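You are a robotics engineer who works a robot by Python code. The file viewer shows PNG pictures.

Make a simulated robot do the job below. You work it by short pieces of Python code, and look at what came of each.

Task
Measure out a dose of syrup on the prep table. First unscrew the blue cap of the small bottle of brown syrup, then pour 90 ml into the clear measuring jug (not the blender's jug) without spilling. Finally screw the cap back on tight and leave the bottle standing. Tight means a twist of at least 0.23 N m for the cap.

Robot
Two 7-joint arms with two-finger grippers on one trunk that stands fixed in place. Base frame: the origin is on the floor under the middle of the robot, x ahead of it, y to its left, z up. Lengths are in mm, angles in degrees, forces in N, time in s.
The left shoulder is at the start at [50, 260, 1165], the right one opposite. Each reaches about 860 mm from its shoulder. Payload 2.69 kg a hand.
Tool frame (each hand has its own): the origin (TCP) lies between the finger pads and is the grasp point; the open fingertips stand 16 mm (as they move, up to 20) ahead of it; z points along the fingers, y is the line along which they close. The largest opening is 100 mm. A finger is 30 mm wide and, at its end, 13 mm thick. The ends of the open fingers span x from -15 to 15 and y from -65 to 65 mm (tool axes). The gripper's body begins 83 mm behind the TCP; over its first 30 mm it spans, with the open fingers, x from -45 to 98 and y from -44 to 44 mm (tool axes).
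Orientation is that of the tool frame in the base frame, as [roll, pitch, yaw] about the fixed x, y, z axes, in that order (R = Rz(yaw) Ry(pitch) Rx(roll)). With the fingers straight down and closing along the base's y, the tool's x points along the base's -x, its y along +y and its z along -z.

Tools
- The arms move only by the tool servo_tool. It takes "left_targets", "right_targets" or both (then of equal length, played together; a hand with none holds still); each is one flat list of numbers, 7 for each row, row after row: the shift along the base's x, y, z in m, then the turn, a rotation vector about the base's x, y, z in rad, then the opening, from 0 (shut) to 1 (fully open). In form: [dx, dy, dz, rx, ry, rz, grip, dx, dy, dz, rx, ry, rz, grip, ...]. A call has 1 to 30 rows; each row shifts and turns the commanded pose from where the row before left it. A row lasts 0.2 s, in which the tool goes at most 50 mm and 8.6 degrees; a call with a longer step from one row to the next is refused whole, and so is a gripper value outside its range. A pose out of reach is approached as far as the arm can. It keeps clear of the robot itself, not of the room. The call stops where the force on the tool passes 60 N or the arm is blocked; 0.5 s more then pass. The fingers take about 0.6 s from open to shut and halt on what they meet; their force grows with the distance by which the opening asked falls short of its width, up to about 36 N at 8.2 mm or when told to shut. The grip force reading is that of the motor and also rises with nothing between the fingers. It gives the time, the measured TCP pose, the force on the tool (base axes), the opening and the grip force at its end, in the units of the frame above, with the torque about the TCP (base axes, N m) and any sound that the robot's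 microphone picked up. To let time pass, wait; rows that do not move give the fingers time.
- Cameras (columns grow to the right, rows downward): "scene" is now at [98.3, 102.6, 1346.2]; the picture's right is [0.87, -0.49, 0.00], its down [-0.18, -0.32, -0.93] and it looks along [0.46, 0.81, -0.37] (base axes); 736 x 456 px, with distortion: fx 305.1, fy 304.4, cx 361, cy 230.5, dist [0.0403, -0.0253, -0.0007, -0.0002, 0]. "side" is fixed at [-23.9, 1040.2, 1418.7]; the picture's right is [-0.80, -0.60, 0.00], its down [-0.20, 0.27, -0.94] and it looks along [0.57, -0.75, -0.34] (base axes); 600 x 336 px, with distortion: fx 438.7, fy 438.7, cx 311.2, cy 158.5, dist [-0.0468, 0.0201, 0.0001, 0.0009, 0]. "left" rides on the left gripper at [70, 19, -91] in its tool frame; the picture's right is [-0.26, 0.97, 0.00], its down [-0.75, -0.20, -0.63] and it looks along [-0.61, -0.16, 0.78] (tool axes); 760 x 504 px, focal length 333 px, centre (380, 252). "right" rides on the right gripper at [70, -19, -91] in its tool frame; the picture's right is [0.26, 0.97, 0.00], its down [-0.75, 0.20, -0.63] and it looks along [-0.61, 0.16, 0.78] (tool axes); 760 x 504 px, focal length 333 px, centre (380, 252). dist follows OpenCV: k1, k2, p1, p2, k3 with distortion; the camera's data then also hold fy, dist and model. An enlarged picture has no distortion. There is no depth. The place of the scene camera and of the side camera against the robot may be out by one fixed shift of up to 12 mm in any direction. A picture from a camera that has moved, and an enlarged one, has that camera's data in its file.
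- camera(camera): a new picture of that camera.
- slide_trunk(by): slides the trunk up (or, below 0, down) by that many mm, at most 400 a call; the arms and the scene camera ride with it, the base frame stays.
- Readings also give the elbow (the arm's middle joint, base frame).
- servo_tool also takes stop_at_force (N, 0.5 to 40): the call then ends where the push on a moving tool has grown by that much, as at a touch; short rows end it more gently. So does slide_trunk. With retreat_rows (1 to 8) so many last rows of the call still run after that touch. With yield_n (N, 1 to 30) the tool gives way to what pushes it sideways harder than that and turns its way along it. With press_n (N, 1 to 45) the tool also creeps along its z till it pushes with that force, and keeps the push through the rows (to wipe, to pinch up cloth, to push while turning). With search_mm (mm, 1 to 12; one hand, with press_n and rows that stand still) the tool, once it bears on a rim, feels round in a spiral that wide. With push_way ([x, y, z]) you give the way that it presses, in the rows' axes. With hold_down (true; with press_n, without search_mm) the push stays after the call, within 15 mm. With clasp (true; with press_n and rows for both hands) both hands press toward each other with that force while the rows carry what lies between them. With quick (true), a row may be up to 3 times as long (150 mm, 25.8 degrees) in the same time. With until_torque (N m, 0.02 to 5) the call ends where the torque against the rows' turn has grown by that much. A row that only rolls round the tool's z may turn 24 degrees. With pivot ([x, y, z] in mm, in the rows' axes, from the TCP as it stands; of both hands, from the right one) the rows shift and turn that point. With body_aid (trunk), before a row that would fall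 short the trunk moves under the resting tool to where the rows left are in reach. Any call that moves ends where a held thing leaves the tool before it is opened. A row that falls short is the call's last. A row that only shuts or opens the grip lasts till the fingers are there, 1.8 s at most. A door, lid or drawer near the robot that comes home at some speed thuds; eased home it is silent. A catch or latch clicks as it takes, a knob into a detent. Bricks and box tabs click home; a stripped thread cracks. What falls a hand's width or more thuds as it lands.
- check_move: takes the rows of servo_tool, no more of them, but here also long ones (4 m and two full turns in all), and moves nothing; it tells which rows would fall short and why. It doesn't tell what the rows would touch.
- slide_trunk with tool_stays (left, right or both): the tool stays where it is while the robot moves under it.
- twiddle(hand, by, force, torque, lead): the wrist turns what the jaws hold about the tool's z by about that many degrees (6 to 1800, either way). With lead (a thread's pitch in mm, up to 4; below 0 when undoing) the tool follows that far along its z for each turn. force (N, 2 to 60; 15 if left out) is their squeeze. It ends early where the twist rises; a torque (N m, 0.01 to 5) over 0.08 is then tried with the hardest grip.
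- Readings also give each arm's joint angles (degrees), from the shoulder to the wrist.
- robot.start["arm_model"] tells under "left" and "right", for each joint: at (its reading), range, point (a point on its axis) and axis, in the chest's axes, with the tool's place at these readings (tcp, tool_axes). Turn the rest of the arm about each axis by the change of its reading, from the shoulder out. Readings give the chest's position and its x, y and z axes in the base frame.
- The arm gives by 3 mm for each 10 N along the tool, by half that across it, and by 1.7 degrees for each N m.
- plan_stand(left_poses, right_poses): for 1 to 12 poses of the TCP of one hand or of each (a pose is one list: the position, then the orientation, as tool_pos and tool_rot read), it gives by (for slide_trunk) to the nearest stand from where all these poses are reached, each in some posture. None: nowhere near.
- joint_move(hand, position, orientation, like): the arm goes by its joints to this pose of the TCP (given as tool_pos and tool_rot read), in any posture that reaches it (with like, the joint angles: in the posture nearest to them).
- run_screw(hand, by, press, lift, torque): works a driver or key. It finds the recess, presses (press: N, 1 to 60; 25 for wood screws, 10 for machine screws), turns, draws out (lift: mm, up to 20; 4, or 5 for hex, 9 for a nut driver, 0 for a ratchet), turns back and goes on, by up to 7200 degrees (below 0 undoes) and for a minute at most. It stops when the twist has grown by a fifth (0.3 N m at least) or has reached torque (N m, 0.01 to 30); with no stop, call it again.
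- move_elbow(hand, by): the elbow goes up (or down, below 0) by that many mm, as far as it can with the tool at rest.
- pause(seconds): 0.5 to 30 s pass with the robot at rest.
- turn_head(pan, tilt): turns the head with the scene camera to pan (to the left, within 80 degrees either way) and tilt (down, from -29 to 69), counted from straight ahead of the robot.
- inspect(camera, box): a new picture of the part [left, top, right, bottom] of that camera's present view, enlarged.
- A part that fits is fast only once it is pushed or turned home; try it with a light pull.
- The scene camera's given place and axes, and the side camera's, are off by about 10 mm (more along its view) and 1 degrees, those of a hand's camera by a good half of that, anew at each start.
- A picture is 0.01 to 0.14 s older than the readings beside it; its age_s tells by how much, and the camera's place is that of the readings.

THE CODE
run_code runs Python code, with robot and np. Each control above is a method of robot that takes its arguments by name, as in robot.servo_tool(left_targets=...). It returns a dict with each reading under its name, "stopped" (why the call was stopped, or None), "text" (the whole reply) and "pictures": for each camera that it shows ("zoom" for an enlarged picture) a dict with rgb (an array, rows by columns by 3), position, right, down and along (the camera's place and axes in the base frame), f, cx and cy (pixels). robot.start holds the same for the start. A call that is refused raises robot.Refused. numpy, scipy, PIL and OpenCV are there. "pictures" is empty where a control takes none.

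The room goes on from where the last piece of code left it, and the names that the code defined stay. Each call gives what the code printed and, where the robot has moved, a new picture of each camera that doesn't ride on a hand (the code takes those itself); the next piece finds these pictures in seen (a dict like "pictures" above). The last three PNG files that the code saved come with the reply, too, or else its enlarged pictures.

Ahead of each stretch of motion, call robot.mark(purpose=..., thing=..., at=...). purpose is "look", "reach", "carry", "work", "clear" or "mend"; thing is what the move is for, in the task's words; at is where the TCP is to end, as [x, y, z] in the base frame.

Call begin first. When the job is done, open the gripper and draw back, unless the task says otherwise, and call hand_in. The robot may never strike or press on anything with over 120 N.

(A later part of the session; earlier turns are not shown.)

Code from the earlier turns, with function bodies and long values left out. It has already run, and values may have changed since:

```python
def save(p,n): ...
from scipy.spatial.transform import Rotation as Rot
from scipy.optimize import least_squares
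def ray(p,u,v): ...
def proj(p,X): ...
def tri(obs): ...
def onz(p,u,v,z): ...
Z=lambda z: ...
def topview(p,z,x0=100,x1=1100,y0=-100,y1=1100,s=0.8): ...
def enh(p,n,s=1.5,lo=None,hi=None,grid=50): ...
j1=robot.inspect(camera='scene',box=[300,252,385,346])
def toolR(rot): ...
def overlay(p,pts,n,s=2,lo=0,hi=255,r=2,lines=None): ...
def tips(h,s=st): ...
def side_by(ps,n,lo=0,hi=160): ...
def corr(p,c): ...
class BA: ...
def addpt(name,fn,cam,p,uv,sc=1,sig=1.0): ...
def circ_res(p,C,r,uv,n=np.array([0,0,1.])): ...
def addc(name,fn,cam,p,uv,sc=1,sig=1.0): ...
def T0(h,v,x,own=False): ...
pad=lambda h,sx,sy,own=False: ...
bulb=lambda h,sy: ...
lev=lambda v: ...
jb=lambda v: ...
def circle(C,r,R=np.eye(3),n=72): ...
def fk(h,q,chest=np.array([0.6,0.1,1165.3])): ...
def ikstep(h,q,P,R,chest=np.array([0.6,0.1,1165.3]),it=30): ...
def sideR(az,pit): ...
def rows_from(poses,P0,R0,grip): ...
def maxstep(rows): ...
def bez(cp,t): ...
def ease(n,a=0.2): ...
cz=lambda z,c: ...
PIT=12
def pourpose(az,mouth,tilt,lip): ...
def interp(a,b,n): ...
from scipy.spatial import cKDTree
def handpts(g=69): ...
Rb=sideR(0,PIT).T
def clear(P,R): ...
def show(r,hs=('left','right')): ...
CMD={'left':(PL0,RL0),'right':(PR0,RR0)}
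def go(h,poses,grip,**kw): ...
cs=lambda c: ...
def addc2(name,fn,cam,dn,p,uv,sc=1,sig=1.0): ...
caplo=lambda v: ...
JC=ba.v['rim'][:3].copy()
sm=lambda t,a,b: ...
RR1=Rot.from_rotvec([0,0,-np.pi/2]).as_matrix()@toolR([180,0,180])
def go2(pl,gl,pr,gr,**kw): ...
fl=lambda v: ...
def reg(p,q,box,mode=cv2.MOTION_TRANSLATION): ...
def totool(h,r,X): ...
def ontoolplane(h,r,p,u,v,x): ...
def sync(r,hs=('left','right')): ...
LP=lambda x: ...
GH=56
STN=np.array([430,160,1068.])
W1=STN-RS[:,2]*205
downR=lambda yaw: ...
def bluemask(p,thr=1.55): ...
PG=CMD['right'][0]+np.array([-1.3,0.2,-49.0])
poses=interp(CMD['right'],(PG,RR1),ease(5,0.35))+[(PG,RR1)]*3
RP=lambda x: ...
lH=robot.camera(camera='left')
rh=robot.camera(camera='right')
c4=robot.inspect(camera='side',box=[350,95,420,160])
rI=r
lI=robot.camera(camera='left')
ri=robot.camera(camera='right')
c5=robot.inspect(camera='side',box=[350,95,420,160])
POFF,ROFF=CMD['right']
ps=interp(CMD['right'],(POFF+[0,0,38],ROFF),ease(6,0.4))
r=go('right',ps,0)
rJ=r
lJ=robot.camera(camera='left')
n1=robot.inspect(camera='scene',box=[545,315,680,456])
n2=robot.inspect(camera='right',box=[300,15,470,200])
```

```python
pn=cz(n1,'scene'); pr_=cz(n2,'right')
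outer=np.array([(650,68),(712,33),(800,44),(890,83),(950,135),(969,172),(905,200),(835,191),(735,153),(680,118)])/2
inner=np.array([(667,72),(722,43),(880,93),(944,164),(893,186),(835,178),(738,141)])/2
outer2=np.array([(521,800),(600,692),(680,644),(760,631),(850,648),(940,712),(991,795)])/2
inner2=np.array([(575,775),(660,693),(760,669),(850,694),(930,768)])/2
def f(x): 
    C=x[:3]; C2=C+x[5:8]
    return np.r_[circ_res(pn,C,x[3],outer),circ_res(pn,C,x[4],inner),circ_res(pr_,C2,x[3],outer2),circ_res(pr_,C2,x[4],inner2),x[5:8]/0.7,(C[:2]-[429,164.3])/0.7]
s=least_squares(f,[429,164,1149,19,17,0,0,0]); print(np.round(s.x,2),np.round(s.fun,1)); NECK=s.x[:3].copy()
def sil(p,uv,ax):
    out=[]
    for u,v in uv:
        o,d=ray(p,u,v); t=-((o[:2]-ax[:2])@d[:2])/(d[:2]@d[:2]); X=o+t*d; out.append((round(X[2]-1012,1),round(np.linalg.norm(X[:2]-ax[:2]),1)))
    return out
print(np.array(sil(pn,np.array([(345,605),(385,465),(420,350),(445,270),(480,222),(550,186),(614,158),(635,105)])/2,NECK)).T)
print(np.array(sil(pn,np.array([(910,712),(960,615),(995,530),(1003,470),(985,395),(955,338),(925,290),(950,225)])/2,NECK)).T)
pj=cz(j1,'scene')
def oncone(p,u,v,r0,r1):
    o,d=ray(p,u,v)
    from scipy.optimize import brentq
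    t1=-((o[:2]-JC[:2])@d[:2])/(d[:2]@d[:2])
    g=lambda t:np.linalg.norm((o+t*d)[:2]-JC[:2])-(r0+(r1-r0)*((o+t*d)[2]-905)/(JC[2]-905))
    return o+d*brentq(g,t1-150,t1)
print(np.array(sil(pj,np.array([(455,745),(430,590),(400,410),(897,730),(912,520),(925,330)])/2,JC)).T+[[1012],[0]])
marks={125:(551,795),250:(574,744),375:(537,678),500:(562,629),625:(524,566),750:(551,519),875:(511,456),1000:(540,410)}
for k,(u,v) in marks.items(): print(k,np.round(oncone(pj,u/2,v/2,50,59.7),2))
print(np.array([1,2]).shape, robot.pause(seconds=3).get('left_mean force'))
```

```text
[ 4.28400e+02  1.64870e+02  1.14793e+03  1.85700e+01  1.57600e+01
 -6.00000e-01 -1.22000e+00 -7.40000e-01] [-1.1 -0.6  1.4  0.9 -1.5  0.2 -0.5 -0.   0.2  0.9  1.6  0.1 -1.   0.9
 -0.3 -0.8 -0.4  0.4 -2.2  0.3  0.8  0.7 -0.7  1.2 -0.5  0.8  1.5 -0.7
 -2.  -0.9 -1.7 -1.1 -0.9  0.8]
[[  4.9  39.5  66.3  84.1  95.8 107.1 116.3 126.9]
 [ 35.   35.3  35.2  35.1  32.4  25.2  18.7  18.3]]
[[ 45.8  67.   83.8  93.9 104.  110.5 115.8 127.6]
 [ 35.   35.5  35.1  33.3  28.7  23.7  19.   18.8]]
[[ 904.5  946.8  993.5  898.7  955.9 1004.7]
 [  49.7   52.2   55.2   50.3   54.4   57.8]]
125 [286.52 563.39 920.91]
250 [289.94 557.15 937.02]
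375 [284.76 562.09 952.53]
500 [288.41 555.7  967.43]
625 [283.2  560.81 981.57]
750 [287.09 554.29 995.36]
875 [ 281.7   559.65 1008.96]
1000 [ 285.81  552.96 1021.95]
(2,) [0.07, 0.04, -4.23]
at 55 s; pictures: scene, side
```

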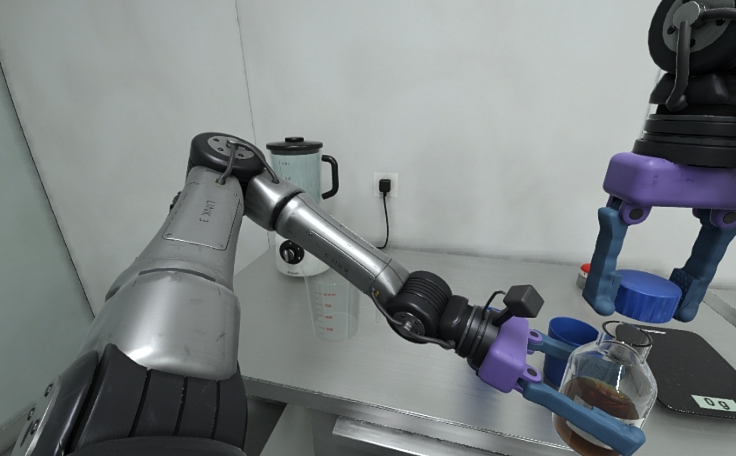

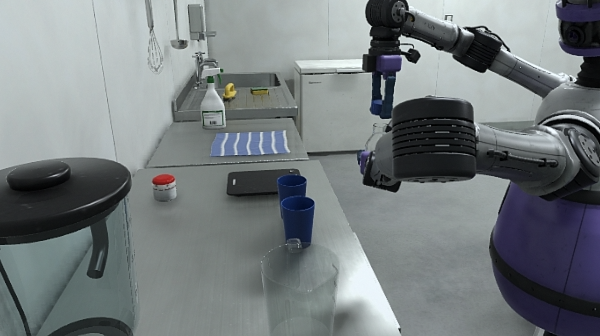

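```python
hh=np.linspace(4.5,136,527); ro=np.interp(hh,[0,85,90,95,104,110.5,116,136],[35.1,35.1,34.5,32.8,28.2,23.3,18.6,18.5]); rin=ro-2.7
def vol(th,head=0):
    t=np.radians(th); zl=136*np.cos(t)-15.8*np.sin(t)+head
    s0=np.clip((hh*np.cos(t)-zl)/np.sin(t)/rin,-1,1)
    return np.trapezoid(rin**2*(np.arccos(s0)-s0*np.sqrt(1-s0**2)),hh)/1000
V0=np.trapezoid(np.pi*rin[hh<=49.9]**2,hh[hh<=49.9])/1000; print('V0',V0)
print([(t,round(V0-vol(t),1)) for t in range(72,95,1)])
LIPR=18.5; LIPH=136
nk=totool('left',rJ,NECK); print('neck in tool',nk, 'in upright frame',sideR(0,PIT)@nk)
BOFF=np.array([-4,0,0.])
bp=(np.concatenate([circle([0,0,h-GH],r_,n=48) for h,r_ in [(h,np.interp(h,hh,ro)) for h in range(0,137,4)]+[(0,25),(0,15),(0,5)]])+BOFF)@Rb.T
def pourpose(az,mouth,tilt,lip):
    m=np.array([np.cos(np.radians(mouth)),np.sin(np.radians(mouth)),0]); ax=np.cross([0,0,1],m)
    Q=Rot.from_rotvec(ax*np.radians(tilt)).as_matrix(); Rz=Rot.from_euler('z',az,degrees=True).as_matrix()
    return np.array(lip)-Q@(np.array([0,0,LIPH-GH])+Rz@BOFF+m*LIPR), Q@sideR(az,PIT)
HP=handpts(71)
for az,mouth in [(75,110),(70,110),(65,105),(60,100),(65,115),(55,105),(70,100)]:
    m=np.array([np.cos(np.radians(mouth)),np.sin(np.radians(mouth)),0])
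    print(az,mouth,[tuple(map(float,clear(*pourpose(az,mouth,t,JC-m*12+[0,0,h])))) for t,h in[(62,60),(70,48),(76,41),(82,35),(91,27)]])
    E=pourpose(az,mouth,62,JC-m*14+[0,0,60]); We=E[0]-205*E[1][:,2]
    path=[]; n=30; e1_=ease(n,0.22)
    for i,a in enumerate(e1_):
        th=62*np.clip((a-0.45)/0.55,0,1)**1.5
        R=pourpose(-60+(az+60)*(1-(1-a)**1.25),mouth,th,JC)[1]
        P=W1+(We-W1)*a**1.5+205*R[:,2]
        P[2]=STN[2]+(1120-STN[2])*sm(a,0.03,0.4)+(E[0][2]-1120)*sm(a,0.8,1.0)
        path.append((P,R))
    rows=rows_from(path,*CMD['left'],0)
    print('  ',np.round(maxstep(rows),1),min(min(clear(*p)) for p in path),robot.check_move(left_targets=rows)['text'])
    full=path[1::2]+[pourpose(az,mouth,t,JC-m*12+[0,0,h]) for t,h in[(70,48),(76,41),(82,35),(88,30),(94,27)]]
    print('  ',robot.check_move(left_targets=rows_from(full,*CMD['left'],0))['text'])
    q=rJ['left_joint angles']
    for i,(P,R) in enumerate(path+full[-5:]):
        q,e=ikstep('left',q,P,R)
        if i in(20,29,34): f=fk('left',q); print('      ',np.round(q),round(e,3),np.round(f[2][3]),np.round(f[2][5]))
```

```text
V0 149.23080325746704
[(72, np.float64(-81.1)), (73, np.float64(-72.1)), (74, np.float64(-62.9)), (75, np.float64(-53.5)), (76, np.float64(-44.0)), (77, np.float64(-34.5)), (78, np.float64(-24.9)), (79, np.float64(-15.3)), (80, np.float64(-5.7)), (81, np.float64(3.9)), (82, np.float64(13.4)), (83, np.float64(22.8)), (84, np.float64(32.1)), (85, np.float64(41.3)), (86, np.float64(50.3)), (87, np.float64(59.2)), (88, np.float64(67.9)), (89, np.float64(76.4)), (90, np.float64(84.6)), (91, np.float64(92.6)), (92, np.float64(100.3)), (93, np.float64(107.6)), (94, np.float64(114.5))]
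neck in tool [ 77.79483148   0.29853227 -20.83366569] in upright frame [-4.20394516 -0.29853227 80.42639042]
75 110 [(12.8, 5.5), (10.9, 12.8), (10.3, 17.7), (10.0, 22.0), (10.2, 26.8)]
   [27.2  7.6] 1.4 every row is in reach
   every row is in reach
       [  4. 136. -19. 137.  38. -60. -33.] 0.0 [  54.  494. 1399.] [ 289.  397. 1204.]
       [ 20. 136. -28. 135.  82. -47. -41.] 0.0 [ -11.  495. 1389.] [ 268.  430. 1246.]
       [ 45. 129. -48. 126. 115. -39. -68.] 0.0 [ -79.  525. 1314.] [ 236.  519. 1254.]
70 110 [(12.8, 2.5), (10.9, 10.5), (10.3, 15.9), (10.0, 20.4), (10.2, 25.4)]
   [26.3  7.4] 1.2 every row is in reach
   every row is in reach
       [  5. 135. -21. 138.  32. -59. -32.] 0.0 [  47.  497. 1396.] [ 280.  397. 1199.]
       [ 21. 138. -31. 137.  73. -41. -36.] 0.0 [ -19.  487. 1395.] [ 254.  430. 1237.]
       [ 44. 132. -51. 129. 113. -31. -68.] 0.0 [ -87.  515. 1325.] [ 223.  513. 1244.]
65 105 [(12.9, 2.6), (11.0, 10.5), (10.4, 15.9), (10.1, 20.4), (10.3, 25.4)]
   [25.5  7.3] 0.9 every row is in reach
   every row is in reach
       [  8. 137. -24. 139.  28. -54. -31.] 0.0 [  38.  491. 1402.] [ 271.  402. 1200.]
       [ 18. 147. -35. 138.  74. -28. -38.] 0.0 [ -19.  452. 1426.] [ 240.  437. 1237.]
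       [ 45. 133. -53. 128. 123. -31. -82.] 0.0 [ -93.  511. 1326.] [ 217.  523. 1244.]
60 100 [(12.9, 2.9), (10.9, 10.7), (10.3, 15.9), (10.1, 20.4), (10.3, 25.5)]
   [24.8  7.3] 1.2 every row is in reach
   every row is in reach
       [  9. 139. -27. 140.  24. -49. -30.] 0.0 [  28.  485. 1407.] [ 262.  407. 1201.]
       [ 22. 147. -39. 139.  77. -24. -48.] 0.0 [ -36.  450. 1422.] [ 227.  445. 1237.]
       [ 49. 133. -55. 127. 128. -35. -92.] 0.0 [-101.  514. 1312.] [ 211.  533. 1244.]
65 115 [(12.8, 1.6), (10.9, 6.8), (10.3, 12.7), (10.1, 17.8), (10.2, 22.9)]
   [25.1  7.3] 0.8 every row is in reach
   every row is in reach
       [  6. 132. -22. 140.  24. -61. -29.] 0.0 [  47.  509. 1383.] [ 272.  393. 1186.]
       [ 24. 134. -35. 141.  54. -44. -21.] 0.0 [ -26.  505. 1374.] [ 241.  424. 1216.]
       [ 33. 140. -52. 135.  75. -10. -28.] 0.0 [ -72.  486. 1374.] [ 209.  493. 1219.]
55 105 [(12.9, 1.2), (11.0, 7.0), (10.4, 12.7), (10.1, 17.7), (10.3, 23.0)]
   [23.7  7.2] 0.4 every row is in reach
   every row is in reach
       [ 11. 135. -29. 142.  16. -51. -27.] 0.0 [  24.  500. 1392.] [ 253.  405. 1189.]
       [ 23. 145. -43. 142.  45. -24. -19.] 0.0 [ -40.  462. 1411.] [ 213.  442. 1216.]
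       [ 23. 147. -55. 133.  49.  13.  -6.] 0.042 [ -43.  454. 1416.] [ 197.  515. 1213.]
70 100 [(12.8, 8.4), (10.9, 15.4), (10.3, 19.8), (10.0, 23.9), (10.2, 28.3)]
   [26.6  7.4] 3.7 every row is in reach
   every row is in reach
       [  6. 140. -22. 137.  37. -52. -34.] 0.0 [  44.  477. 1414.] [ 281.  404. 1212.]
       [ 18. 146. -32. 135.  95. -35. -58.] 0.0 [ -16.  455. 1424.] [ 256.  441. 1254.]
       [ 43. 130. -47. 122. 130. -46. -89.] 0.0 [ -76.  522. 1322.] [ 239.  539. 1263.]
at 55 s; pictures: scene, side
```

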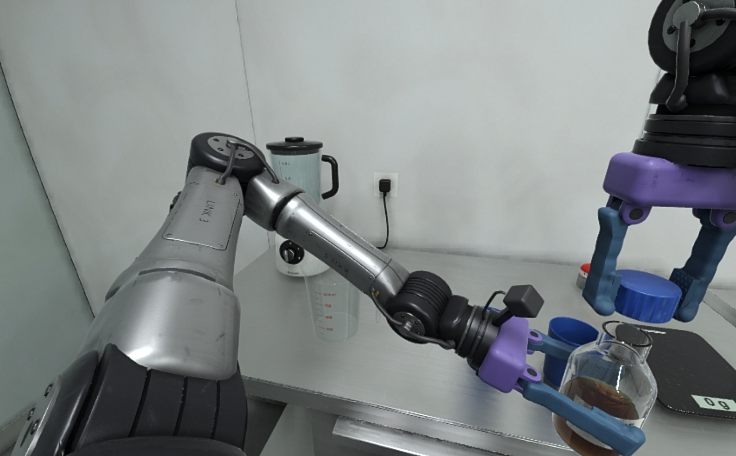

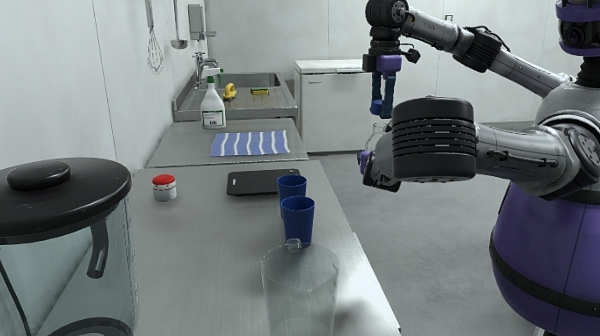

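```python
AZ,MO=72,102; m=np.array([np.cos(np.radians(MO)),np.sin(np.radians(MO)),0])
def PP(t):
    h=np.interp(t,[70,76,82,88,94],[54,42,34,28,24]); d=np.interp(t,[70,80],[13,11])
    return pourpose(AZ,MO,t,JC-m*d+[0,0,h])
E=PP(70); We=E[0]-205*E[1][:,2]
def carry(a):
    th=70*np.clip((a-0.42)/0.58,0,1)**1.35
    R=pourpose(-60+(AZ+60)*(1-(1-a)**1.3),MO,th,JC)[1]
    P=W1+(We-W1)*a**1.6+205*R[:,2]
    P[2]=STN[2]+(1128-STN[2])*sm(a,0.04,0.45)+(E[0][2]-1128)*np.clip((a-0.78)/0.22,0,1)**1.8
    return P,R
path=[carry(a) for a in ease(30,0.2)]
rows=rows_from(path,*CMD['left'],0); print(np.round(maxstep(rows),1),robot.check_move(left_targets=rows)['text'])
print(robot.check_move(left_targets=rows_from(path[1::2]+[PP(t) for t in(76,82,88,94,97)],*CMD['left'],0))['text'])
Pr,Rr=np.array(rJ['right_tool_pos']),toolR(rJ['right_tool_rot'])
RT=cKDTree(np.concatenate([Pr+handpts(47)@Rr.T]+[circle(Pr-[0,0,15],q) for q in(5,15,24)]))
CT=cKDTree(np.concatenate([circle([519,360,1001],37),circle([611,267,1001],37)]))
camL=np.array([[x,y,z] for x in(60,80,98) for y in(5,20,37) for z in(-83,-100,-120) if (x==80)!=(z==-100)])
for P,R in path:
    B=P+np.concatenate([bp,HP,camL])@R.T
    print(np.round(P),'jug',min(clear(P,R)),'right',round(RT.query(B)[0].min()),'cups',round(CT.query(B)[0].min()))
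print([(t,tuple(map(float,clear(*PP(t))))) for t in range(70,98,3)])
```

```text
[27.6  7.3] every row is in reach
every row is in reach
[ 432.  161. 1068.] jug 202.9 right 20 cups 108
[ 437.  164. 1068.] jug 200.9 right 19 cups 106
[ 445.  171. 1068.] jug 197.4 right 20 cups 101
[ 456.  180. 1068.] jug 192.3 right 19 cups 94
[ 469.  194. 1070.] jug 185.8 right 17 cups 85
[ 483.  212. 1075.] jug 178.2 right 21 cups 71
[ 495.  234. 1082.] jug 170.6 right 36 cups 57
[ 505.  258. 1090.] jug 164.0 right 54 cups 45
[ 512.  283. 1099.] jug 158.1 right 67 cups 42
[ 515.  309. 1108.] jug 153.5 right 82 cups 51
[ 517.  335. 1116.] jug 147.5 right 93 cups 59
[ 515.  361. 1123.] jug 138.8 right 107 cups 66
[ 511.  388. 1127.] jug 127.4 right 123 cups 70
[ 505.  412. 1128.] jug 115.3 right 140 cups 71
[ 497.  435. 1128.] jug 104.8 right 152 cups 74
[ 487.  457. 1128.] jug 92.3 right 162 cups 80
[ 475.  476. 1128.] jug 76.2 right 169 cups 90
[ 462.  493. 1128.] jug 62.0 right 176 cups 102
[ 449.  508. 1128.] jug 50.8 right 183 cups 114
[ 435.  519. 1128.] jug 42.5 right 192 cups 126
[ 421.  527. 1128.] jug 37.2 right 201 cups 137
[ 406.  531. 1128.] jug 34.9 right 205 cups 146
[ 393.  531. 1125.] jug 32.3 right 209 cups 151
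[ 380.  528. 1119.] jug 26.2 right 215 cups 152
[ 369.  522. 1111.] jug 21.0 right 220 cups 150
[ 361.  516. 1103.] jug 17.9 right 226 cups 147
[ 355.  510. 1096.] jug 13.5 right 230 cups 143
[ 352.  505. 1091.] jug 12.2 right 233 cups 140
[ 351.  502. 1087.] jug 14.8 right 234 cups 138
[ 350.  501. 1086.] jug 16.0 right 235 cups 137
[(70, (16.9, 16.0)), (73, (14.1, 17.8)), (76, (11.2, 19.6)), (79, (10.1, 21.2)), (82, (8.9, 22.9)), (85, (8.7, 24.7)), (88, (8.6, 26.1)), (91, (9.2, 27.3)), (94, (9.7, 28.5)), (97, (12.3, 29.8))]
at 55 s; pictures: scene, side
```

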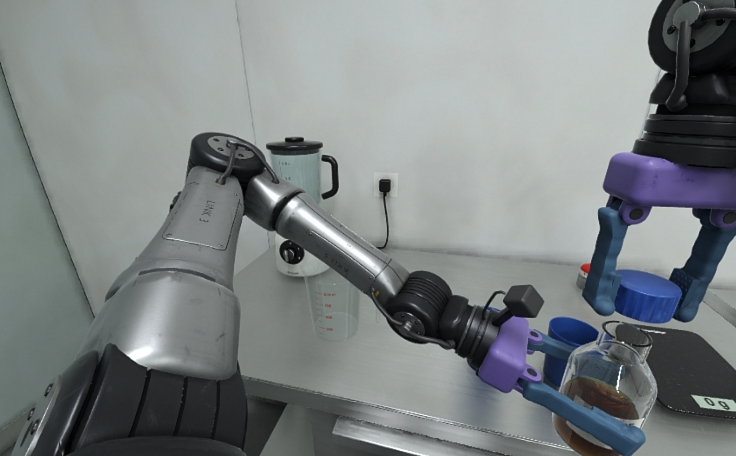

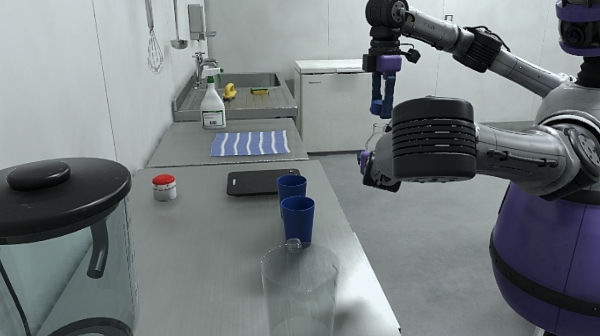

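```python
robot.mark(purpose='carry',thing='small bottle of brown syrup',at=fl(E[0]))
r=go('left',path,0); show(r); rK=r
print(E[0],Rot.from_matrix(E[1]).as_euler('xyz',degrees=True))
def bstate(r):
    P,R=np.array(r['left_tool_pos']),toolR(r['left_tool_rot']); Q=R@Rb; ax=Q[:,2]
    C=P+Q@(BOFF+[0,0,LIPH-GH]); dn=np.array([0,0,-1.])+ax*ax[2]; dn/=max(np.linalg.norm(dn),1e-9)
    return np.degrees(np.arccos(ax[2])),C+dn*LIPR,[circle(P+Q@(BOFF+[0,0,h-GH]),q,Q) for h,q in[(3,35),(85,35),(136,18.5)]]
tilt,lip,BL=bstate(r); print(tilt,lip-JC)
JL=[circle(JC,59.7),[lip,[lip[0],lip[1],905]]]
k1=robot.inspect(camera='side',box=[235,170,375,300]); overlay(cz(k1,'side'),None,'a.png',2,0,220,lines=BL+JL)
k2=robot.inspect(camera='scene',box=[280,225,430,350]); overlay(cz(k2,'scene'),None,'b.png',2,0,220,lines=BL+JL)
lK=robot.camera(camera='left'); save(LP(lK),'c.png')
```

```text
t 61.1 stopped None chest [0.5, 0.4, 1165.8]
left [349.8, 501.9, 1085.2] [151.6, -9.3, 95.8] F [0.2, 0.1, -4.5] T [0.03, 0.03, 0.0] gap 71.1 35.1 
   q [32.9, 130.6, -34.3, 131.1, 97.2, -50.5, -62.2] elb [-46.7, 517.3, 1347.0]
right [430.4, 165.8, 1190.1] [179.8, 0.1, -129.9] F [0.8, -0.8, -0.7] T [-0.02, 0.0, -0.01] gap 46.8 35.7 
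   q [116.4, -21.3, -80.8, 46.1, -71.0, 105.8, -158.0] elb [316.6, -122.7, 1301.3]
>> left joints allow a turn about the tool's z of: [110.0, -240.0]
[ 350.34512115  500.94816736 1086.07427593] [151.5492038   -9.51745868  95.94939883]
70.21097647591135 [  2.38103317 -11.66268857  52.83242259]
at 61 s; pictures: scene, side, a.png, b.png, c.png
```

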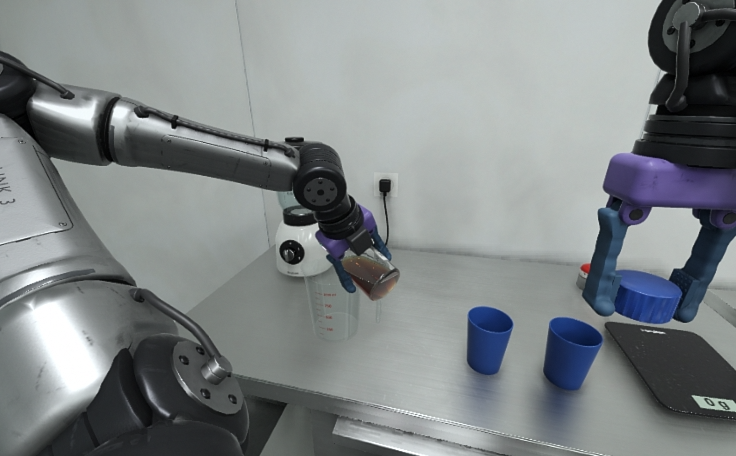

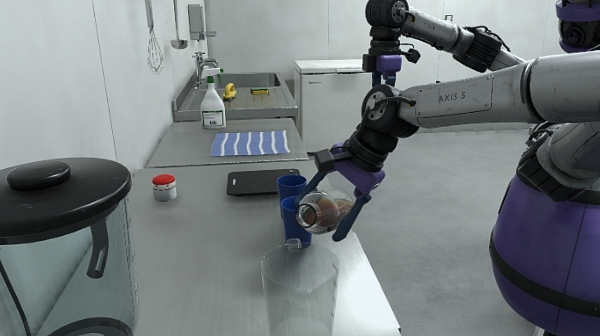

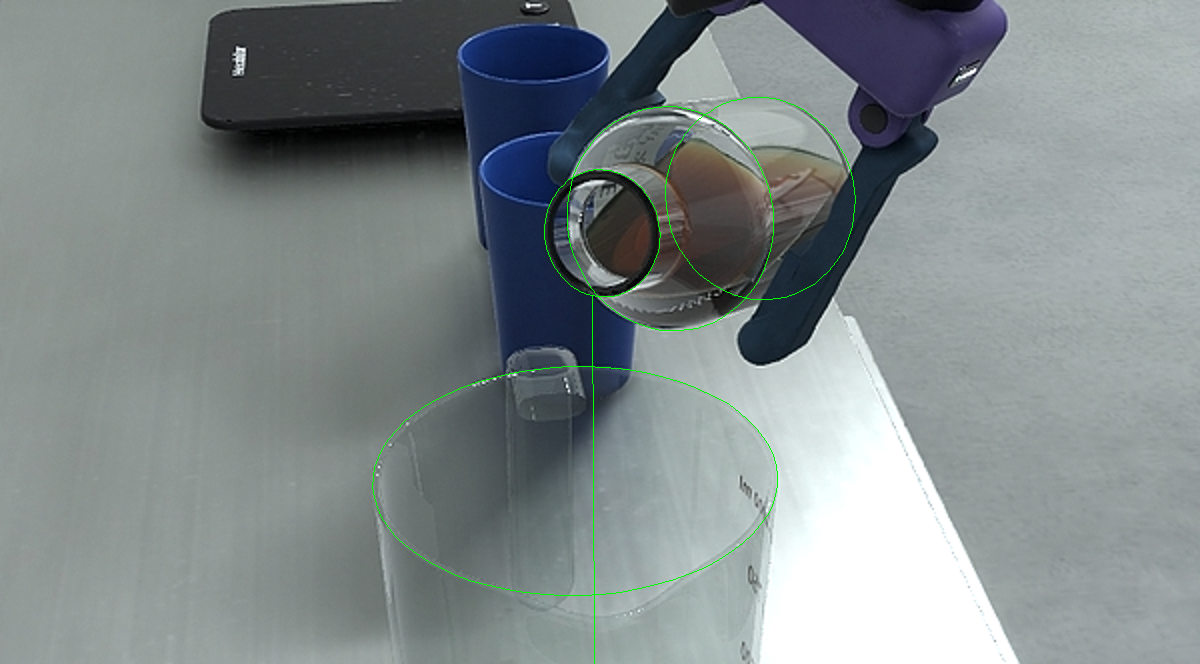

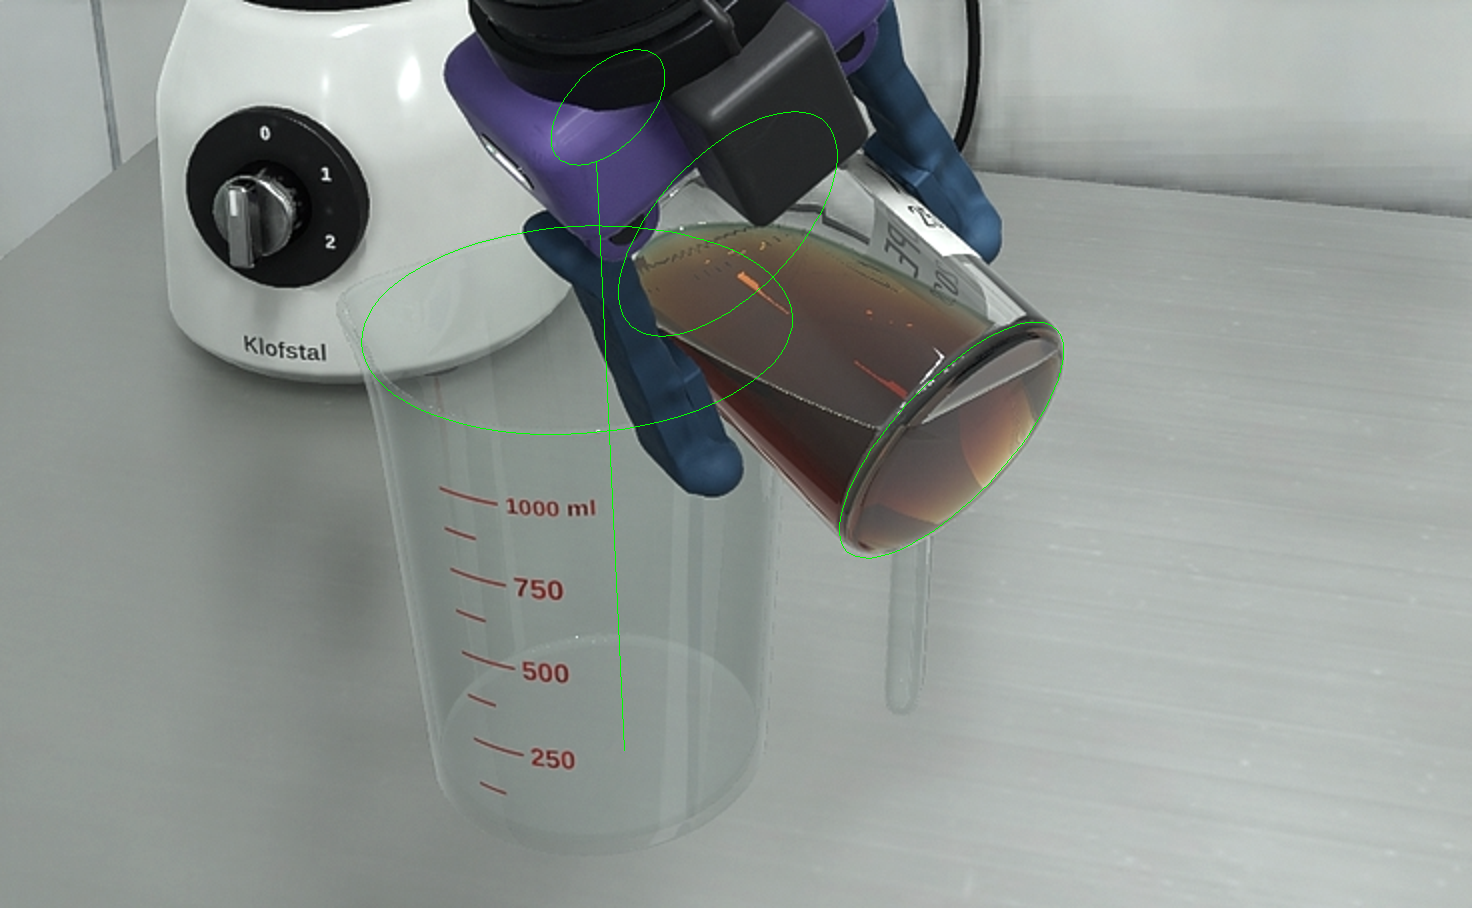

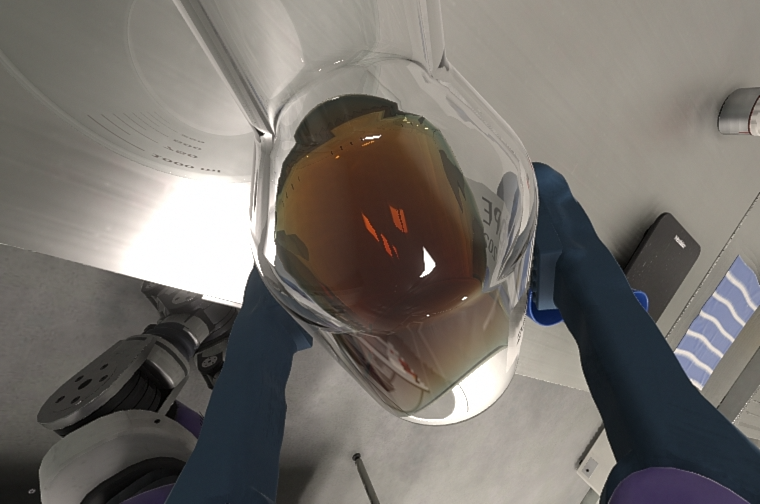

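```python
JB=[300,285,380,350]
J0=robot.inspect(camera='scene',box=JB)
robot.mark(purpose='work',thing='pour syrup into the clear measuring jug',at=fl(PP(91)[0]))
r=go('left',[PP(t) for t in(71,73,75.5,78,80,81.5,82.7,83.7,84.6,85.4,86)],0); show(r,['left']); print(bstate(r)[0],bstate(r)[1]-JC)
k1=robot.inspect(camera='side',box=[235,190,375,336]); enh(Z(k1),'a.png',2,0,220)
J1=robot.inspect(camera='scene',box=JB); enh(Z(J1),'b.png',2,0,200); print(J1.get('time_s'))
lK=robot.camera(camera='left'); save(LP(lK),'c.png')
```

```text
t 63.7 stopped None chest [0.4, 0.2, 1165.8]
left [351.0, 502.9, 1084.4] [149.9, 6.5, 96.2] F [-0.4, -0.5, -3.9] T [0.03, -0.01, 0.04] gap 71.1 35.1 
   q [44.0, 126.9, -44.5, 125.6, 112.7, -49.3, -74.2] elb [-68.9, 530.6, 1309.7]
>> left joints allow a turn about the tool's z of: [100.0, -270.0]
86.10148803621266 [  2.97886171 -10.32152651  29.53256298]
None
at 65 s; pictures: scene, side, a.png, b.png, c.png
```

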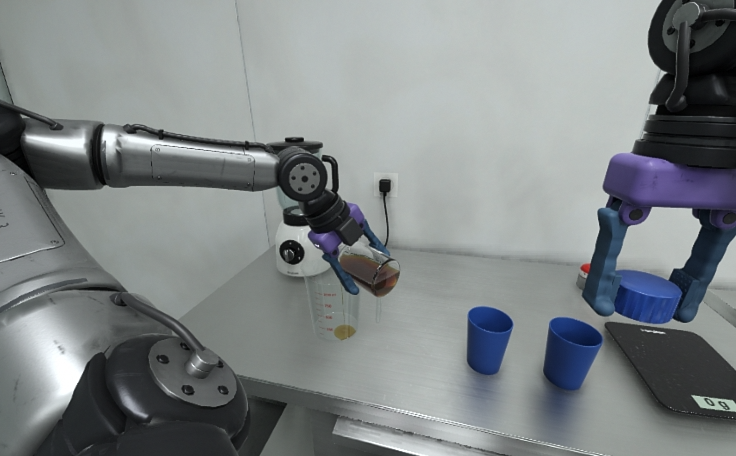

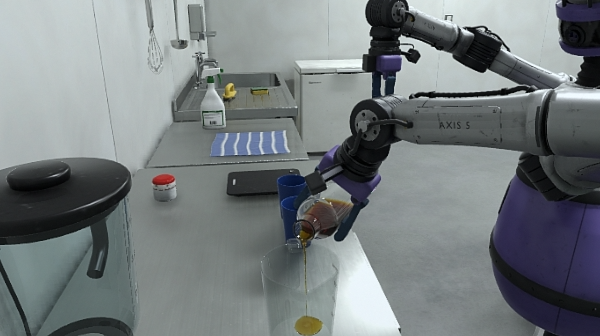

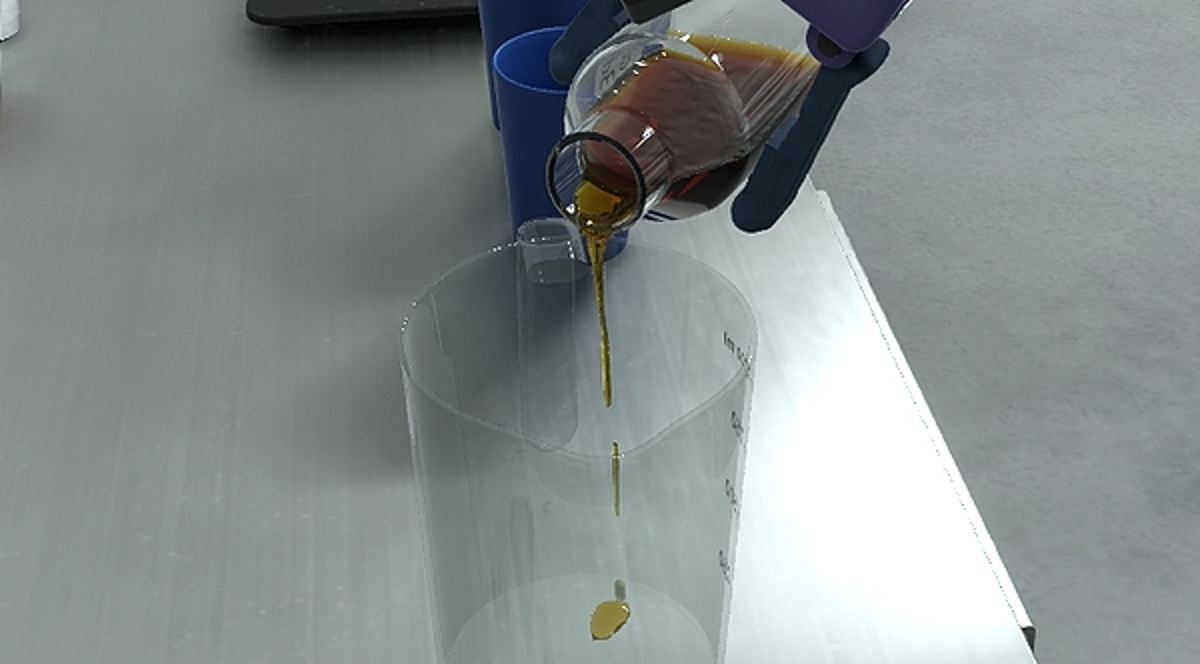

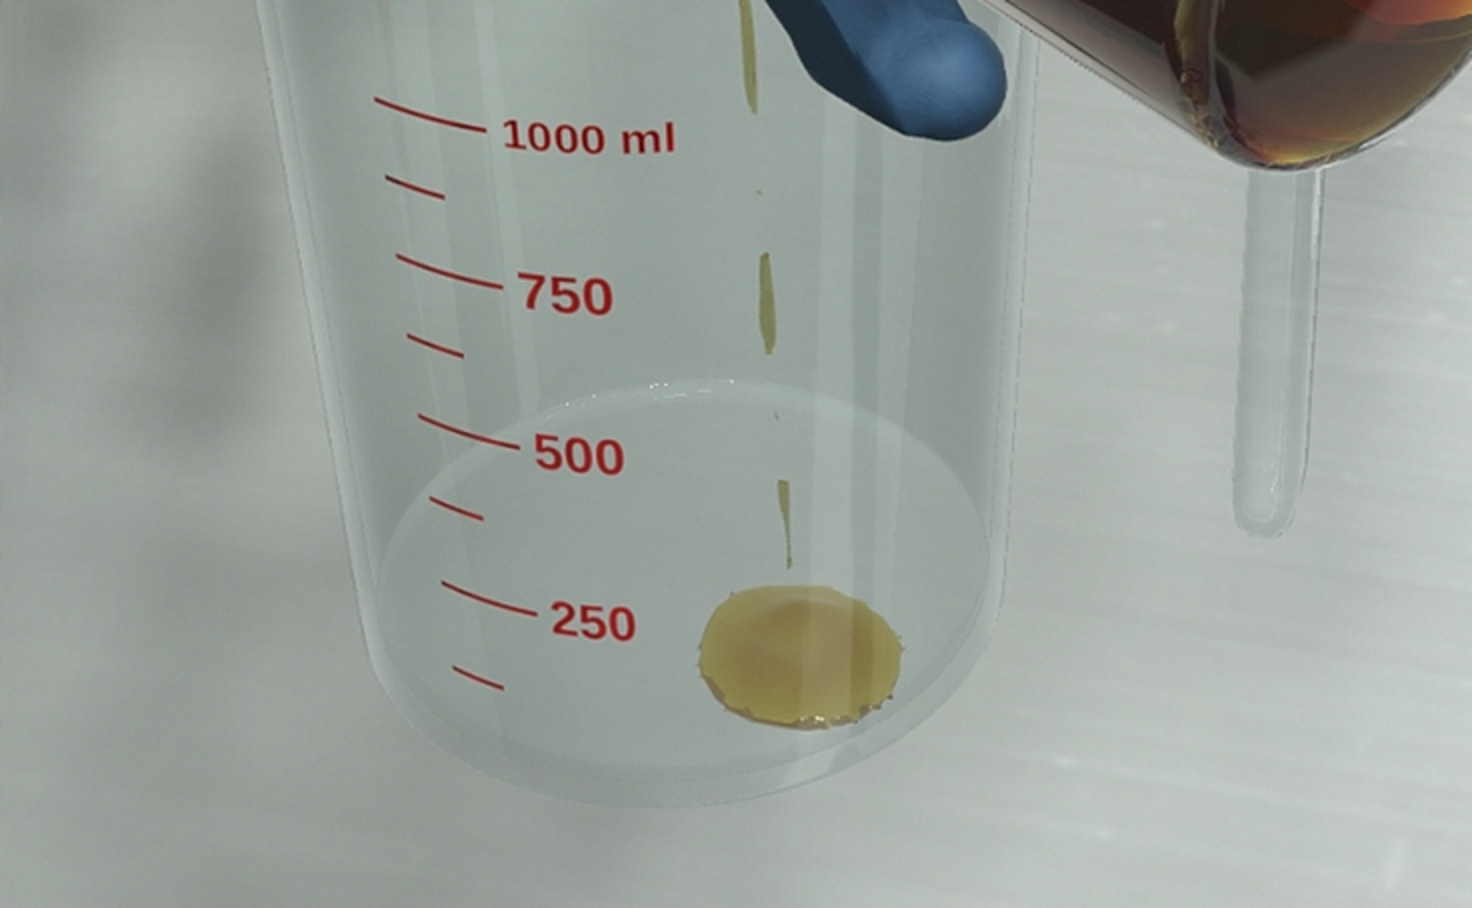

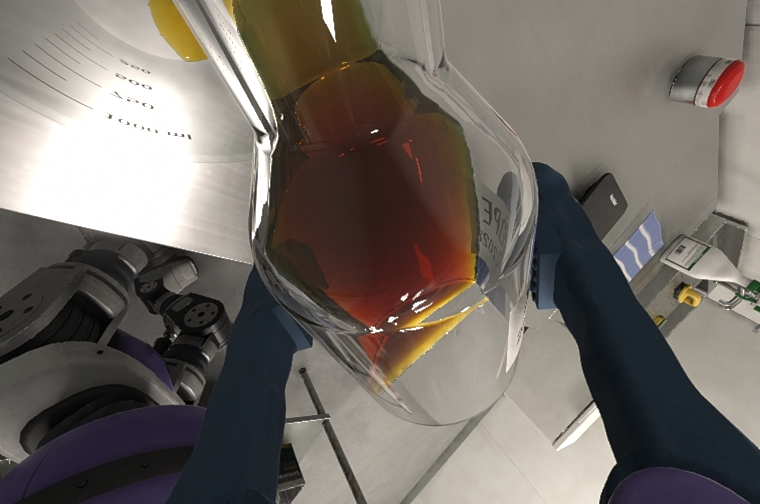

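```python
def PP2(t,d=3):
    h=np.interp(t,[70,76,82,88,94],[56,44,35.5,28.5,24]); return pourpose(AZ,MO,t,JC-m*d+[0,0,h])
ps=[PP2(86+4*a,11-8*a) for a in ease(7,0.3)]
r=go('left',ps,0); show(r,['left']); print(bstate(r)[0],bstate(r)[1]-JC)
p=robot.pause(seconds=2); print(p['time_s'],p.get('left_mean force'))
J2=robot.inspect(camera='scene',box=JB)
k1=robot.inspect(camera='side',box=[235,190,375,336])
save(Z(k1),'a.png'); enh(Z(J2),'b.png',2,0,200)
```

```text
t 68.6 stopped None chest [0.4, 0.3, 1165.8]
left [349.1, 512.2, 1085.9] [149.3, 10.3, 95.9] F [-0.2, -1.3, -4.5] T [-0.01, -0.01, 0.02] gap 71.1 35.4 
   q [48.1, 126.3, -48.5, 122.9, 117.5, -50.1, -79.6] elb [-76.0, 533.3, 1300.3]
>> left joints allow a turn about the tool's z of: [100.0, -150.0]
89.94284995242609 [ 1.52076868 -1.76024399 25.63177635]
70.6 [-0.05, -0.26, -4.07]
at 71 s; pictures: scene, side, a.png, b.png
```

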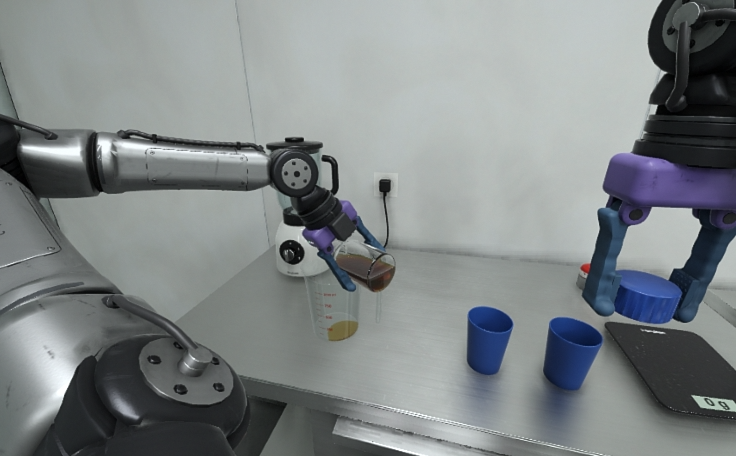

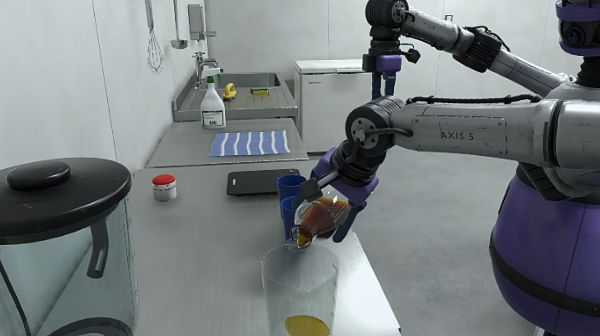

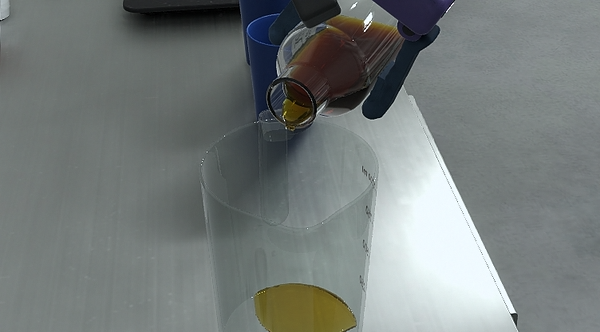

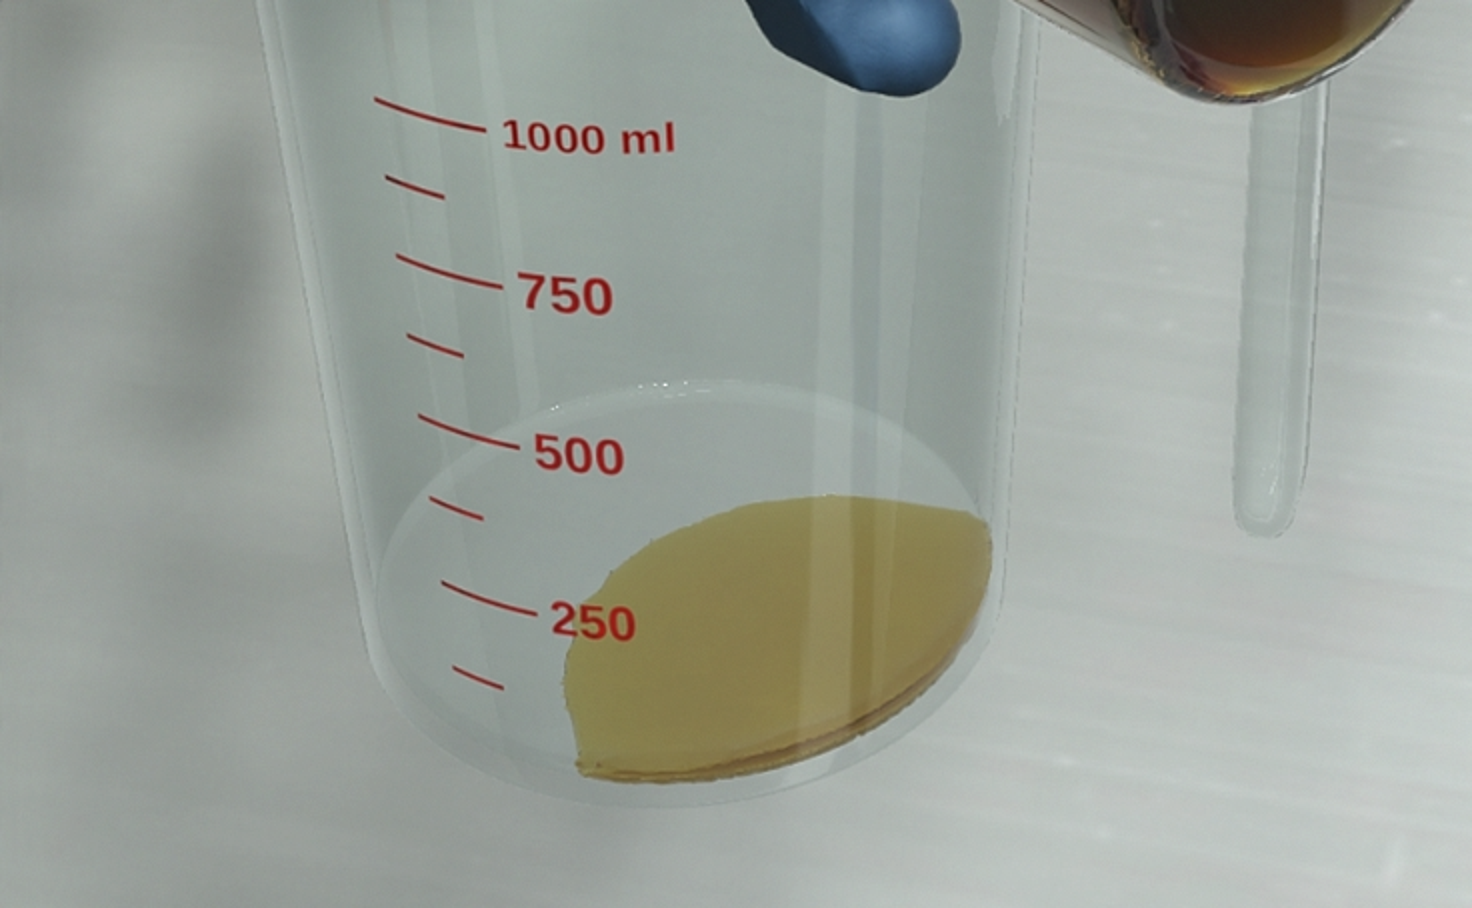

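```python
k2=robot.inspect(camera='side',box=[280,195,360,265])
p=robot.pause(seconds=2); print(p['time_s'],p.get('left_mean force'))
J3=robot.inspect(camera='scene',box=JB)
k3=robot.inspect(camera='scene',box=[310,225,410,300])
enh(Z(k2),'a.png',2,0,200); enh(Z(J3),'b.png',2,0,200); enh(Z(k3),'c.png',2,0,200)
```

```text
72.6 [0.03, -0.07, -4.26]
at 73 s; pictures: scene, side, a.png, b.png, c.png
```

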